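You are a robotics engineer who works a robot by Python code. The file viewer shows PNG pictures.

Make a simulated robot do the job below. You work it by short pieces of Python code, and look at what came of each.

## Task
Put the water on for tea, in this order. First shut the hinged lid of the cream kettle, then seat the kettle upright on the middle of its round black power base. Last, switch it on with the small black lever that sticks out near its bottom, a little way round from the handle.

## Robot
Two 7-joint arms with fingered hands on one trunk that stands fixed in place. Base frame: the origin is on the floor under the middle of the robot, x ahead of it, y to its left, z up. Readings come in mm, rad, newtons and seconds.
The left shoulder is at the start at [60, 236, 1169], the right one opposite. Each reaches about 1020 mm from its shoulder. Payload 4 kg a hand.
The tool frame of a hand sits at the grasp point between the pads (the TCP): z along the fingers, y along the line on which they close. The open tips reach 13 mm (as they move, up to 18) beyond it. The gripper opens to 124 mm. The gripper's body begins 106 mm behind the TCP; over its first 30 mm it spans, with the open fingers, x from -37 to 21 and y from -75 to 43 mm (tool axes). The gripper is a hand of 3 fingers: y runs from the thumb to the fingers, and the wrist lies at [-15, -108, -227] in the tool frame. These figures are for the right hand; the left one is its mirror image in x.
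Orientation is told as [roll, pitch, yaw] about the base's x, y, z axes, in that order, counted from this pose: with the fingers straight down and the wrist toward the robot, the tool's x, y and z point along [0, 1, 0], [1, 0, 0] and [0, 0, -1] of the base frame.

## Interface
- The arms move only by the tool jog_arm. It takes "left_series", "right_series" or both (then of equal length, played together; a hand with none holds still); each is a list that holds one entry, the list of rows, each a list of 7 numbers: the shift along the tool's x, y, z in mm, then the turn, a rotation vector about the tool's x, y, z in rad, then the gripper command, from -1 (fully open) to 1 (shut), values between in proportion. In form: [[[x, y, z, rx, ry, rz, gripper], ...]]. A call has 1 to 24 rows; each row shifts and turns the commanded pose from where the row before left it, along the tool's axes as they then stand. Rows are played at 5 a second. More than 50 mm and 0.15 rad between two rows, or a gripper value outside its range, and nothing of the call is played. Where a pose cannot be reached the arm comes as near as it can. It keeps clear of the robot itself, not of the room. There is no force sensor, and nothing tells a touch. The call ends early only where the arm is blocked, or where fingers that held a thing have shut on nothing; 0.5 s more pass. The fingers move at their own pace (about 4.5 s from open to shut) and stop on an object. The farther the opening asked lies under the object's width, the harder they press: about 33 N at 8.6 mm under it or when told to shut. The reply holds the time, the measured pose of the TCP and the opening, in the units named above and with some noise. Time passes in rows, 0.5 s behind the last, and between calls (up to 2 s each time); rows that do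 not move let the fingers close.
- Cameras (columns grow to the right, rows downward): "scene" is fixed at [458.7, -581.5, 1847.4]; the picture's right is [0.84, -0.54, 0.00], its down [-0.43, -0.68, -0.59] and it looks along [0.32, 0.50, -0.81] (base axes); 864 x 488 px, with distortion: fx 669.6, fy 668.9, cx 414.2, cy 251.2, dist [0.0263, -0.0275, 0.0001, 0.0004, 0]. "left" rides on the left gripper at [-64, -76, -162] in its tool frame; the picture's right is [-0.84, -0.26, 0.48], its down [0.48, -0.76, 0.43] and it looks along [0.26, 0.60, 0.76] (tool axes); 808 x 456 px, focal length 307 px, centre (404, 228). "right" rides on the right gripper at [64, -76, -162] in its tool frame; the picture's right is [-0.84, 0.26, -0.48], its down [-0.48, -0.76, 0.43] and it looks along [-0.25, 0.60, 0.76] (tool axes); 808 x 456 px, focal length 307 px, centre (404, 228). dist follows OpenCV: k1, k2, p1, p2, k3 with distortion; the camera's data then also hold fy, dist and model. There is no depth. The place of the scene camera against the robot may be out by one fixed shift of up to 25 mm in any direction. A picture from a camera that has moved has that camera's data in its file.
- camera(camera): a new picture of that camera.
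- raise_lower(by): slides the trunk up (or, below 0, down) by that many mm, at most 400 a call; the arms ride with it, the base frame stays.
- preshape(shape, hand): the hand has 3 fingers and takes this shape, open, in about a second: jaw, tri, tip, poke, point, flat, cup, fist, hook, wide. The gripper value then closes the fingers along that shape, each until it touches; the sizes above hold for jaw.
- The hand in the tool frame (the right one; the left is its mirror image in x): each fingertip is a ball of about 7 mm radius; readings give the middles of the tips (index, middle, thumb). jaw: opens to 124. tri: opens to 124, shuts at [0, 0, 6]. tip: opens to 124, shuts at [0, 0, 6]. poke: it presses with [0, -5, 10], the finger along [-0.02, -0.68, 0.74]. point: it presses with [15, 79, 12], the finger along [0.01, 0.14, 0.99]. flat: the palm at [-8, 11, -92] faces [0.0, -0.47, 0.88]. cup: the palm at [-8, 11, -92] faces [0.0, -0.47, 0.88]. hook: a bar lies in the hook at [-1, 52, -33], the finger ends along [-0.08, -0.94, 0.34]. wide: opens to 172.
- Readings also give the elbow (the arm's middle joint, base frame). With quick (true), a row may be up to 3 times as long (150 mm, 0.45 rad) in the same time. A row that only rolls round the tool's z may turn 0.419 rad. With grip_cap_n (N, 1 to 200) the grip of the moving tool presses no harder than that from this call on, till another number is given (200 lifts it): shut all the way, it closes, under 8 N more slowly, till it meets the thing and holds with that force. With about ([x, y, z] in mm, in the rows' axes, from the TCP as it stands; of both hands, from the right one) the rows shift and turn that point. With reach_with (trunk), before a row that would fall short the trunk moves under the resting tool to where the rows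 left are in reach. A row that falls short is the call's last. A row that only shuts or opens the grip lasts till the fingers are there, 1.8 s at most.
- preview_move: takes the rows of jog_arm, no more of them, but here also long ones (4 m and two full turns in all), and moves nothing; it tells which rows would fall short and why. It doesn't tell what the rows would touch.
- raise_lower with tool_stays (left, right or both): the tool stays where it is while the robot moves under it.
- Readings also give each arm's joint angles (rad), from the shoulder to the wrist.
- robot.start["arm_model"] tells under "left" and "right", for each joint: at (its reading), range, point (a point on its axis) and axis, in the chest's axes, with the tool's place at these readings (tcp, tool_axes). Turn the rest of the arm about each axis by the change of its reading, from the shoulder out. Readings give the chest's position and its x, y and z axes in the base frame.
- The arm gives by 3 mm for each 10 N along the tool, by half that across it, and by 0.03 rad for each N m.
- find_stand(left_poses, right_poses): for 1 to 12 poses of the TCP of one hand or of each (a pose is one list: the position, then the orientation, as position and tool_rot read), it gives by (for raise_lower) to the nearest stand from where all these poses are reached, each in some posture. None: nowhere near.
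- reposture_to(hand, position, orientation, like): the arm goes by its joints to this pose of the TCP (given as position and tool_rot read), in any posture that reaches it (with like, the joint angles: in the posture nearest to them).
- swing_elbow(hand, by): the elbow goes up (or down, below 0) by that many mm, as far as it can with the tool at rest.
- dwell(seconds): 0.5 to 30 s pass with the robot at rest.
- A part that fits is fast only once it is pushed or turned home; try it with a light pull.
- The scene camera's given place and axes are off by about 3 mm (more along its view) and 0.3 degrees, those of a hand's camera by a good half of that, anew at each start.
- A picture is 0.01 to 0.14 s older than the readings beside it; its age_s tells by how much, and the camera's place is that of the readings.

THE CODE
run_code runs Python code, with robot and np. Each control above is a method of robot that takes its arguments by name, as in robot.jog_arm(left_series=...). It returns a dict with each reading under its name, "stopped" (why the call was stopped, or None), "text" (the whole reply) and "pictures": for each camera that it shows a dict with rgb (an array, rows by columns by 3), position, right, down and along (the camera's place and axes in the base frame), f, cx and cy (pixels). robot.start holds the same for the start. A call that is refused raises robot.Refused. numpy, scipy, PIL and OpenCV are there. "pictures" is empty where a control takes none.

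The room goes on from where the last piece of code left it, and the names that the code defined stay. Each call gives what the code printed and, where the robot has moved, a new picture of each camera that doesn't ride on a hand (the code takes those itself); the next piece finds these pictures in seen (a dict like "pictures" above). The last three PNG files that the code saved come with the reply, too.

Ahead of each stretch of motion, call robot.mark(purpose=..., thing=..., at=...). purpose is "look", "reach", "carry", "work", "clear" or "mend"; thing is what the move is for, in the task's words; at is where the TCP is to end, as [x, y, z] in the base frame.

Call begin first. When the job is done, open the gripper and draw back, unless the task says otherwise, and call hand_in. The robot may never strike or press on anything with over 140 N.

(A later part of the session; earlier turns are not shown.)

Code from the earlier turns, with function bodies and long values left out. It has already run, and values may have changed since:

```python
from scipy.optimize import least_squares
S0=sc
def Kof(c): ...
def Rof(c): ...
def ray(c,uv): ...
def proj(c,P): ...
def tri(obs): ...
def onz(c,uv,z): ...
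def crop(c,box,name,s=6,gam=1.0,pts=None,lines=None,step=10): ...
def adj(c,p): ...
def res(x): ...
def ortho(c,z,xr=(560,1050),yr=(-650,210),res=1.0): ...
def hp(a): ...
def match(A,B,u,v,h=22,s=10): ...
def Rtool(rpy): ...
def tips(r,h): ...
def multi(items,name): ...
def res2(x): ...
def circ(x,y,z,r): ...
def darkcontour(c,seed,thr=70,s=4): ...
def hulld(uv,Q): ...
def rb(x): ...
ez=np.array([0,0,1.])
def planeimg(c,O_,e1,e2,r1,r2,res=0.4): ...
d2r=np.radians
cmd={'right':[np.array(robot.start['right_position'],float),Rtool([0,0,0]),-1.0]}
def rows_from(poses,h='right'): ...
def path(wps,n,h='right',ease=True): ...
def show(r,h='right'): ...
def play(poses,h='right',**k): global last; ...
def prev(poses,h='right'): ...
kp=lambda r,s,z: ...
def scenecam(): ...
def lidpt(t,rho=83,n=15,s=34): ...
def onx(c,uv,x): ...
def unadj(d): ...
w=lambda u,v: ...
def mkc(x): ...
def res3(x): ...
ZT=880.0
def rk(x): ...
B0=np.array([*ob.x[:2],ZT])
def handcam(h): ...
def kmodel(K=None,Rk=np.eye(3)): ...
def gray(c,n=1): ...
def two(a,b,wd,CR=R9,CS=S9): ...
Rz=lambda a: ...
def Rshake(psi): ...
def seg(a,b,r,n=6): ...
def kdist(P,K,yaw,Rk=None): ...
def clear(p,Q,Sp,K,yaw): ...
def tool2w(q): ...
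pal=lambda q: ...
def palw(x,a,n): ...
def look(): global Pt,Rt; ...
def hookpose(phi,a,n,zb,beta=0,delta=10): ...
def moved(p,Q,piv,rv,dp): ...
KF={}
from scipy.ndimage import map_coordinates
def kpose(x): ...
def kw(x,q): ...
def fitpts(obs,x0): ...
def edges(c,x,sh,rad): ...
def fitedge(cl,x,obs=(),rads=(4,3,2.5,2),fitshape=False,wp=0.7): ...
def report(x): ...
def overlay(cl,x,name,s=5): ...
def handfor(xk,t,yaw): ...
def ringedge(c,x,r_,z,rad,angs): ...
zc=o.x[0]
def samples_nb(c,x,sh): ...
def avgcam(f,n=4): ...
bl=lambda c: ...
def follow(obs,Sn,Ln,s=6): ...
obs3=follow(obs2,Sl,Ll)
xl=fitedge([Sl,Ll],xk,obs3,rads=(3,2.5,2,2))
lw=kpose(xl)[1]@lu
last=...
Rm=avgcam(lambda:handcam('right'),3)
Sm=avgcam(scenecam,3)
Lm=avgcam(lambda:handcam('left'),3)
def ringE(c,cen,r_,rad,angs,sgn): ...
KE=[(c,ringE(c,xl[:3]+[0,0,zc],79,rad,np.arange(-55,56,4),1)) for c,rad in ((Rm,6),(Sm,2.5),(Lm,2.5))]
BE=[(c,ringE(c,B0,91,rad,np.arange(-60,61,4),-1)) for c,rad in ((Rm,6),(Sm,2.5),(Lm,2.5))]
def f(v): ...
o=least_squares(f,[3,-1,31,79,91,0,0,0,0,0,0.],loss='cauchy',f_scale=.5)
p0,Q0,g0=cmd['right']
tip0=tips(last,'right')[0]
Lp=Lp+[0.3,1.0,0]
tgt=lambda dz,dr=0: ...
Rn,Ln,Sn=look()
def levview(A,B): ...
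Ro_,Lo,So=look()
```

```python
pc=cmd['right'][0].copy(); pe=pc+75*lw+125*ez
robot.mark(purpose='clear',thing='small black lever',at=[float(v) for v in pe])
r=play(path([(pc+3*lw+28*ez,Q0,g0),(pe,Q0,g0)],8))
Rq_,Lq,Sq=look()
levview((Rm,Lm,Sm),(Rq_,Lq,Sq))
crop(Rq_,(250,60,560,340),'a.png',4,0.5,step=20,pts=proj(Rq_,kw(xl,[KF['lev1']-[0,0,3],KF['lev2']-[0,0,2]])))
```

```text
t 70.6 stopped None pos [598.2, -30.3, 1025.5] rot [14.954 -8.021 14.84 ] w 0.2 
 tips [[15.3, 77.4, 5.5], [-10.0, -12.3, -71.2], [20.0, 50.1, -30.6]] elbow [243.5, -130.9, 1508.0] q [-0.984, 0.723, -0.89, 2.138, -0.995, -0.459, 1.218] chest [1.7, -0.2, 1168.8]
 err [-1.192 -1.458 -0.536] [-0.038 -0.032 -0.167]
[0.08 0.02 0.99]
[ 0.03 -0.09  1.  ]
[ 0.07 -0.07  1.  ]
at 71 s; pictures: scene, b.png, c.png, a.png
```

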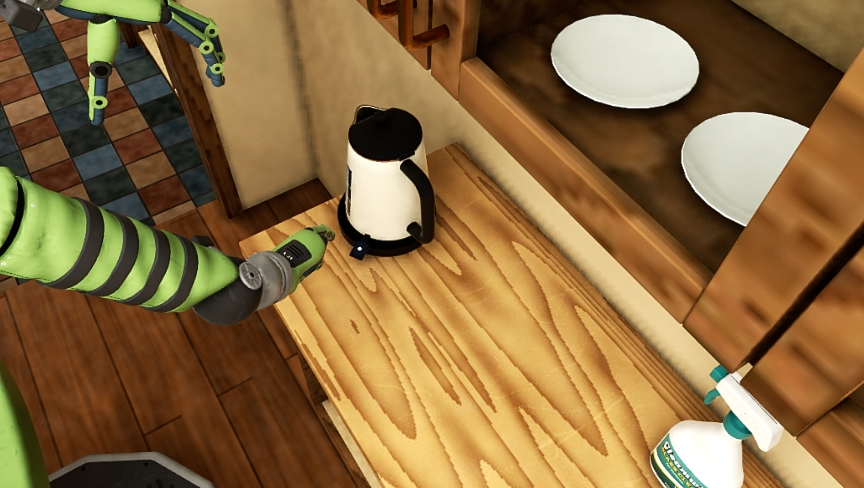

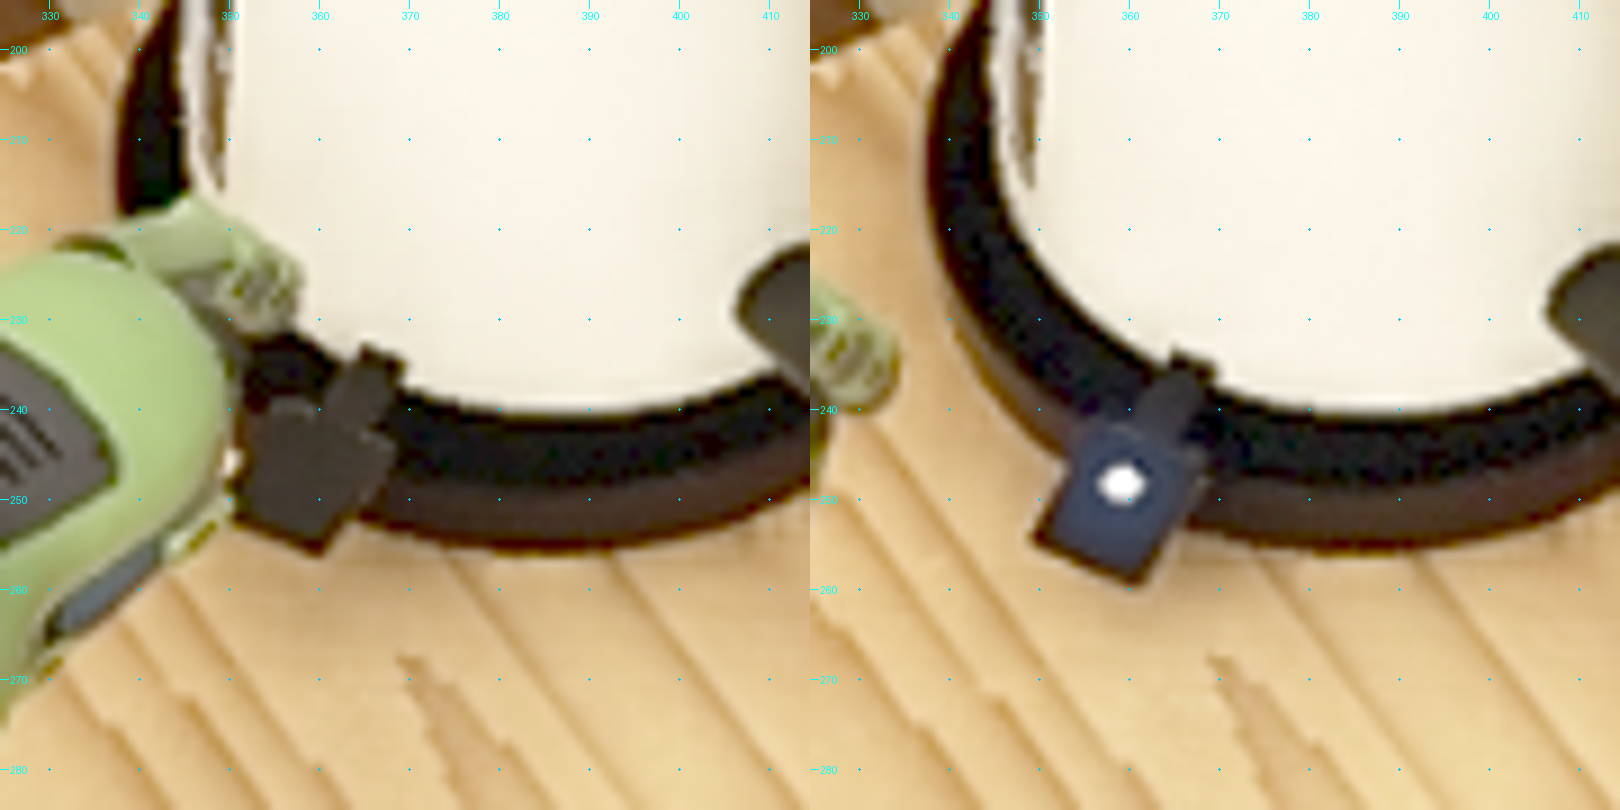

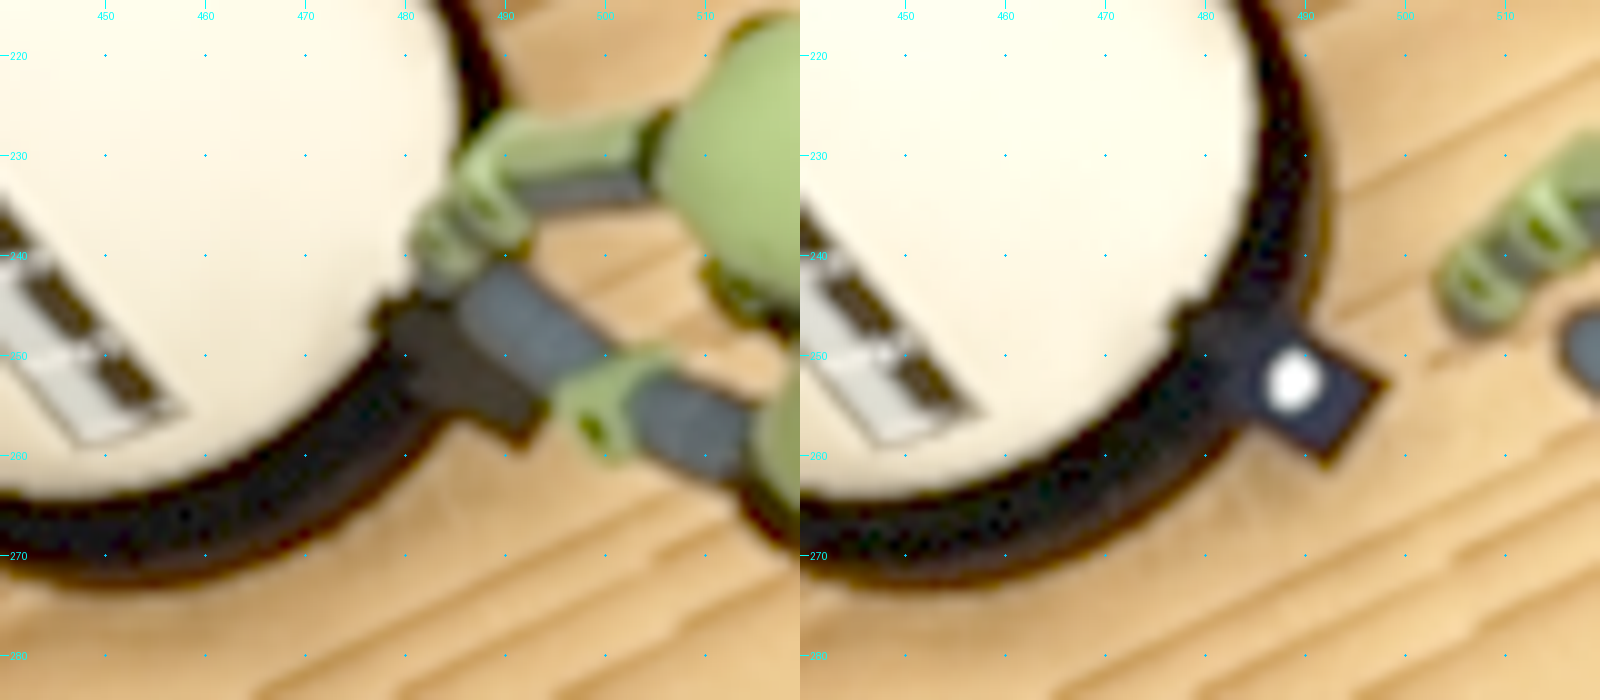

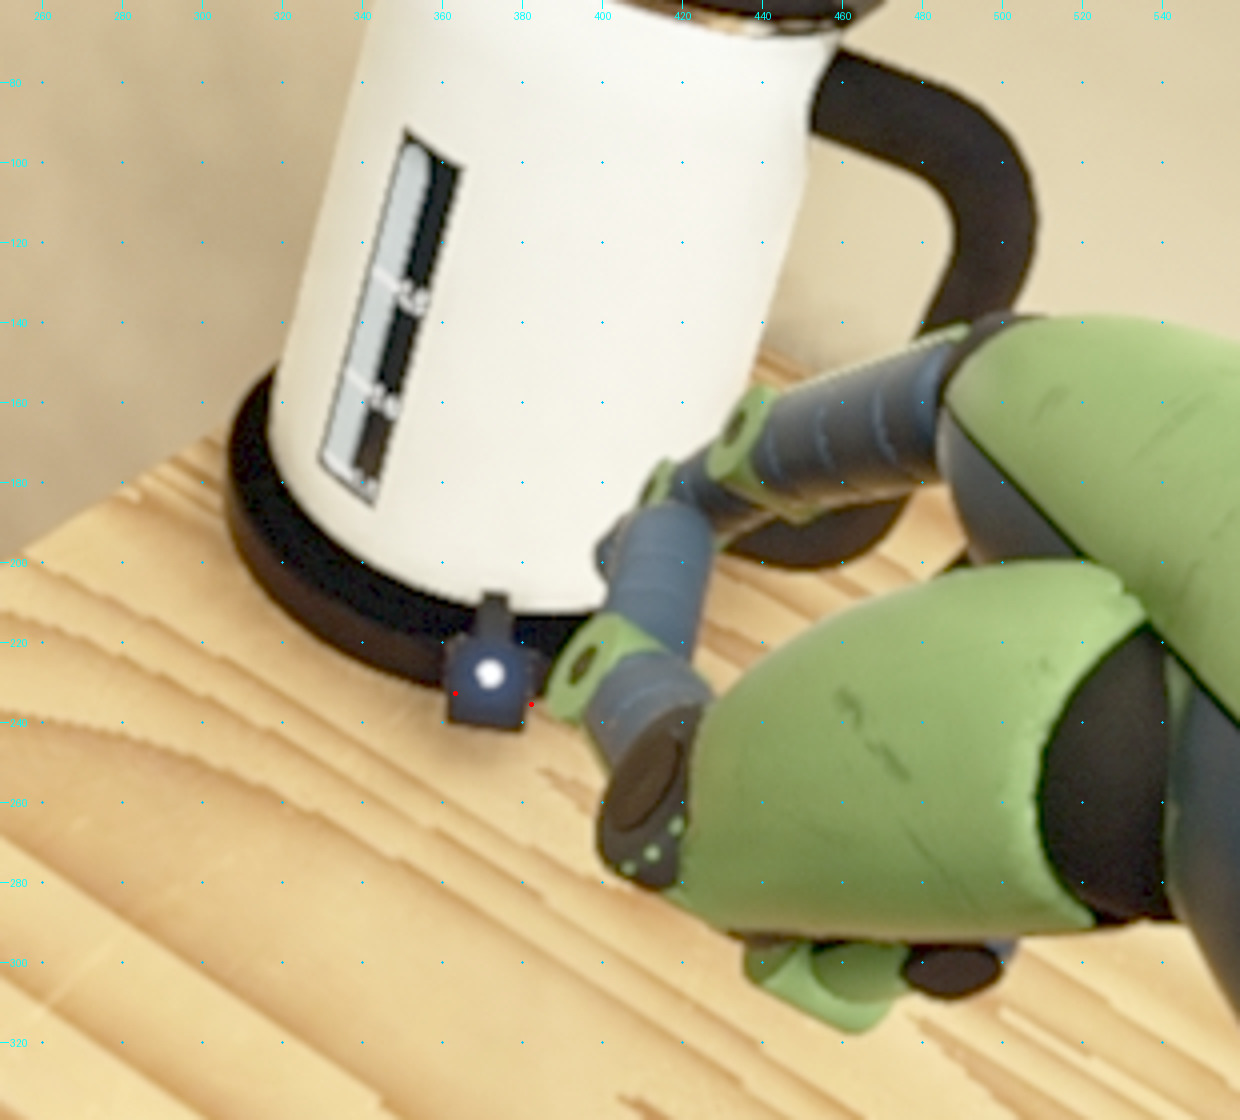

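```python
robot.mark(purpose='clear',thing='cream kettle',at=[float(v) for v in pe])
last=robot.preshape(shape='jaw',hand='right'); show(last)
Rz_,Lz,Sz=look()
xz=fitedge([Sz,Lz],xl,follow(obs3,Sz,Lz),rads=(3,2,2));report(xz);print('offset',xz[:3]-B0)
for u,v in ((719,373),(665,452),(340,205),(390,254),(359,248)): 
    A=Sq if u==359 else S0
    print((u,v),np.round(np.array(match(gray(A),gray(Sz),u,v,h=4,s=5) or (0,0,0))-[u,v,0],2))
crop(Rz_,(280,0,540,260),'a.png',4,0.55,step=20,pts=proj(Rz_,kw(xz,[KF['lidnear'],KF['knob']])))
```

```text
t 71.5 stopped None pos [597.9, -30.2, 1025.8] rot [14.954 -8.021 14.84 ] w 117.2 
 tips [[7.5, 68.7, 4.9], [-9.0, 64.2, 4.9], [1.8, -66.4, 3.0]] elbow [238.9, -126.7, 1509.1] q [-0.984, 0.721, -0.89, 2.138, -0.995, -0.457, 1.218] chest [1.6, -0.2, 1168.8]
 err [-1.492 -1.358 -0.236] [-0.038 -0.032 -0.167]
n [np.int64(100), np.int64(118)] med 0.22
bottom centre [829.126 101.65  896.53 ] axis [-0.002  0.005  1.   ] tilt 0.3 yaw 25.5 lowest [795.799 169.952  16.132]
offset [ 2.216 -2.784 16.53 ]
(719, 373) [-0.18 -0.24  0.98]
(665, 452) [ 0.01 -0.01  1.  ]
(340, 205) [-0.24  0.12  1.  ]
(390, 254) [-0.    0.08  1.  ]
(359, 248) [0. 0. 1.]
at 72 s; pictures: scene, a.png
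```

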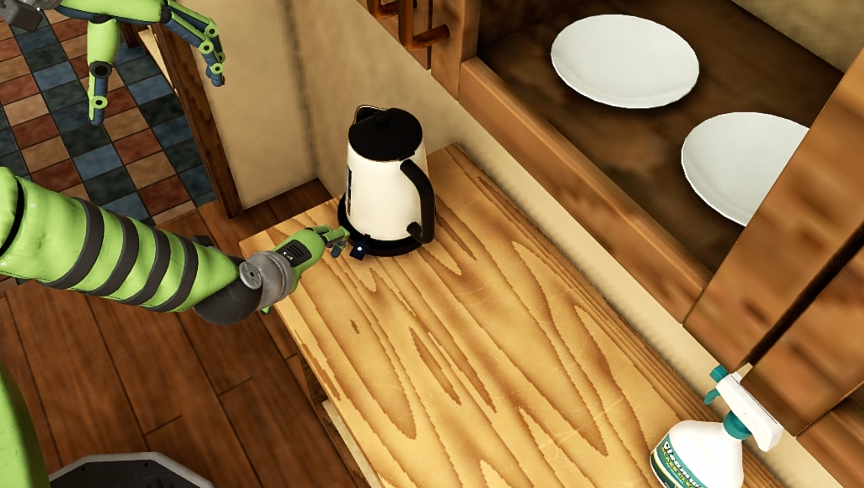

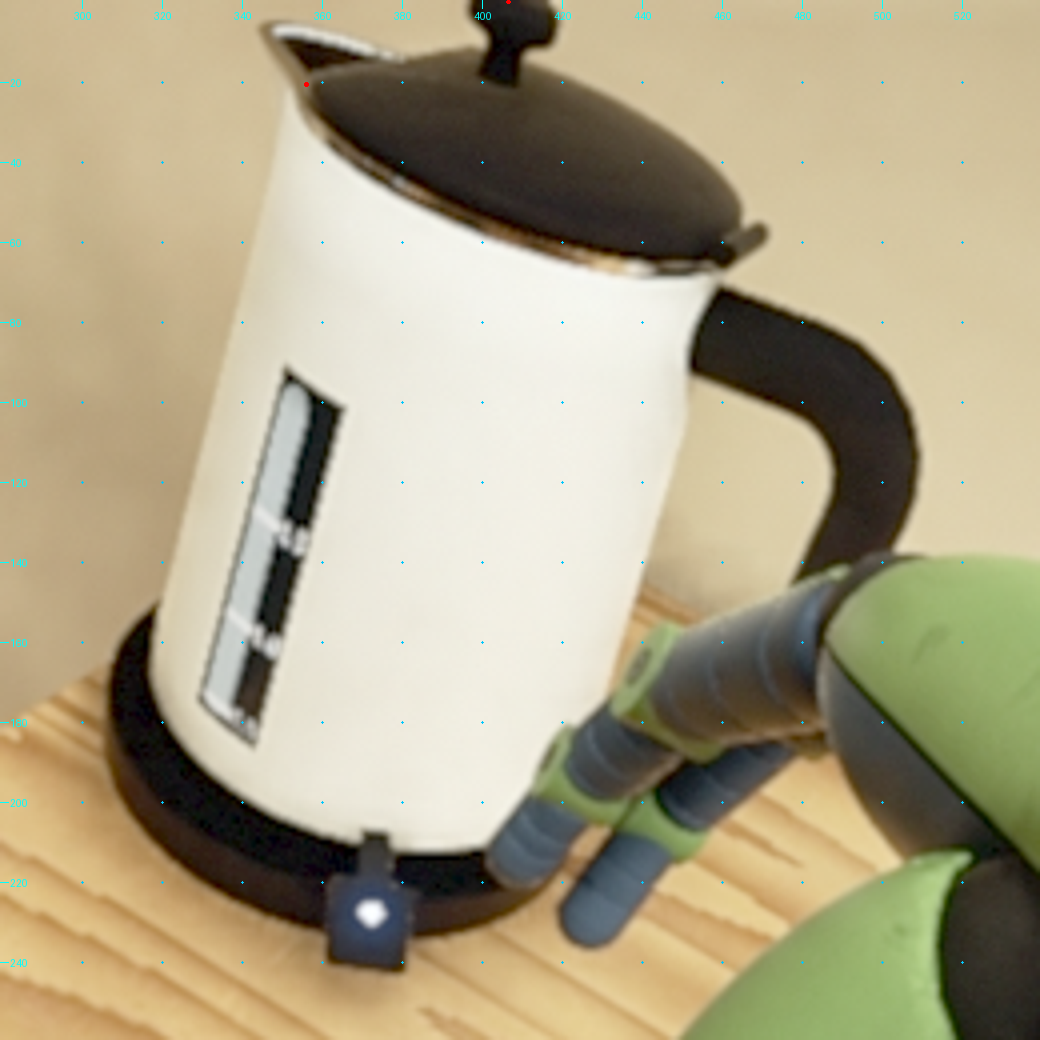

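Request:
hand_in()

```text
Handed in.
```

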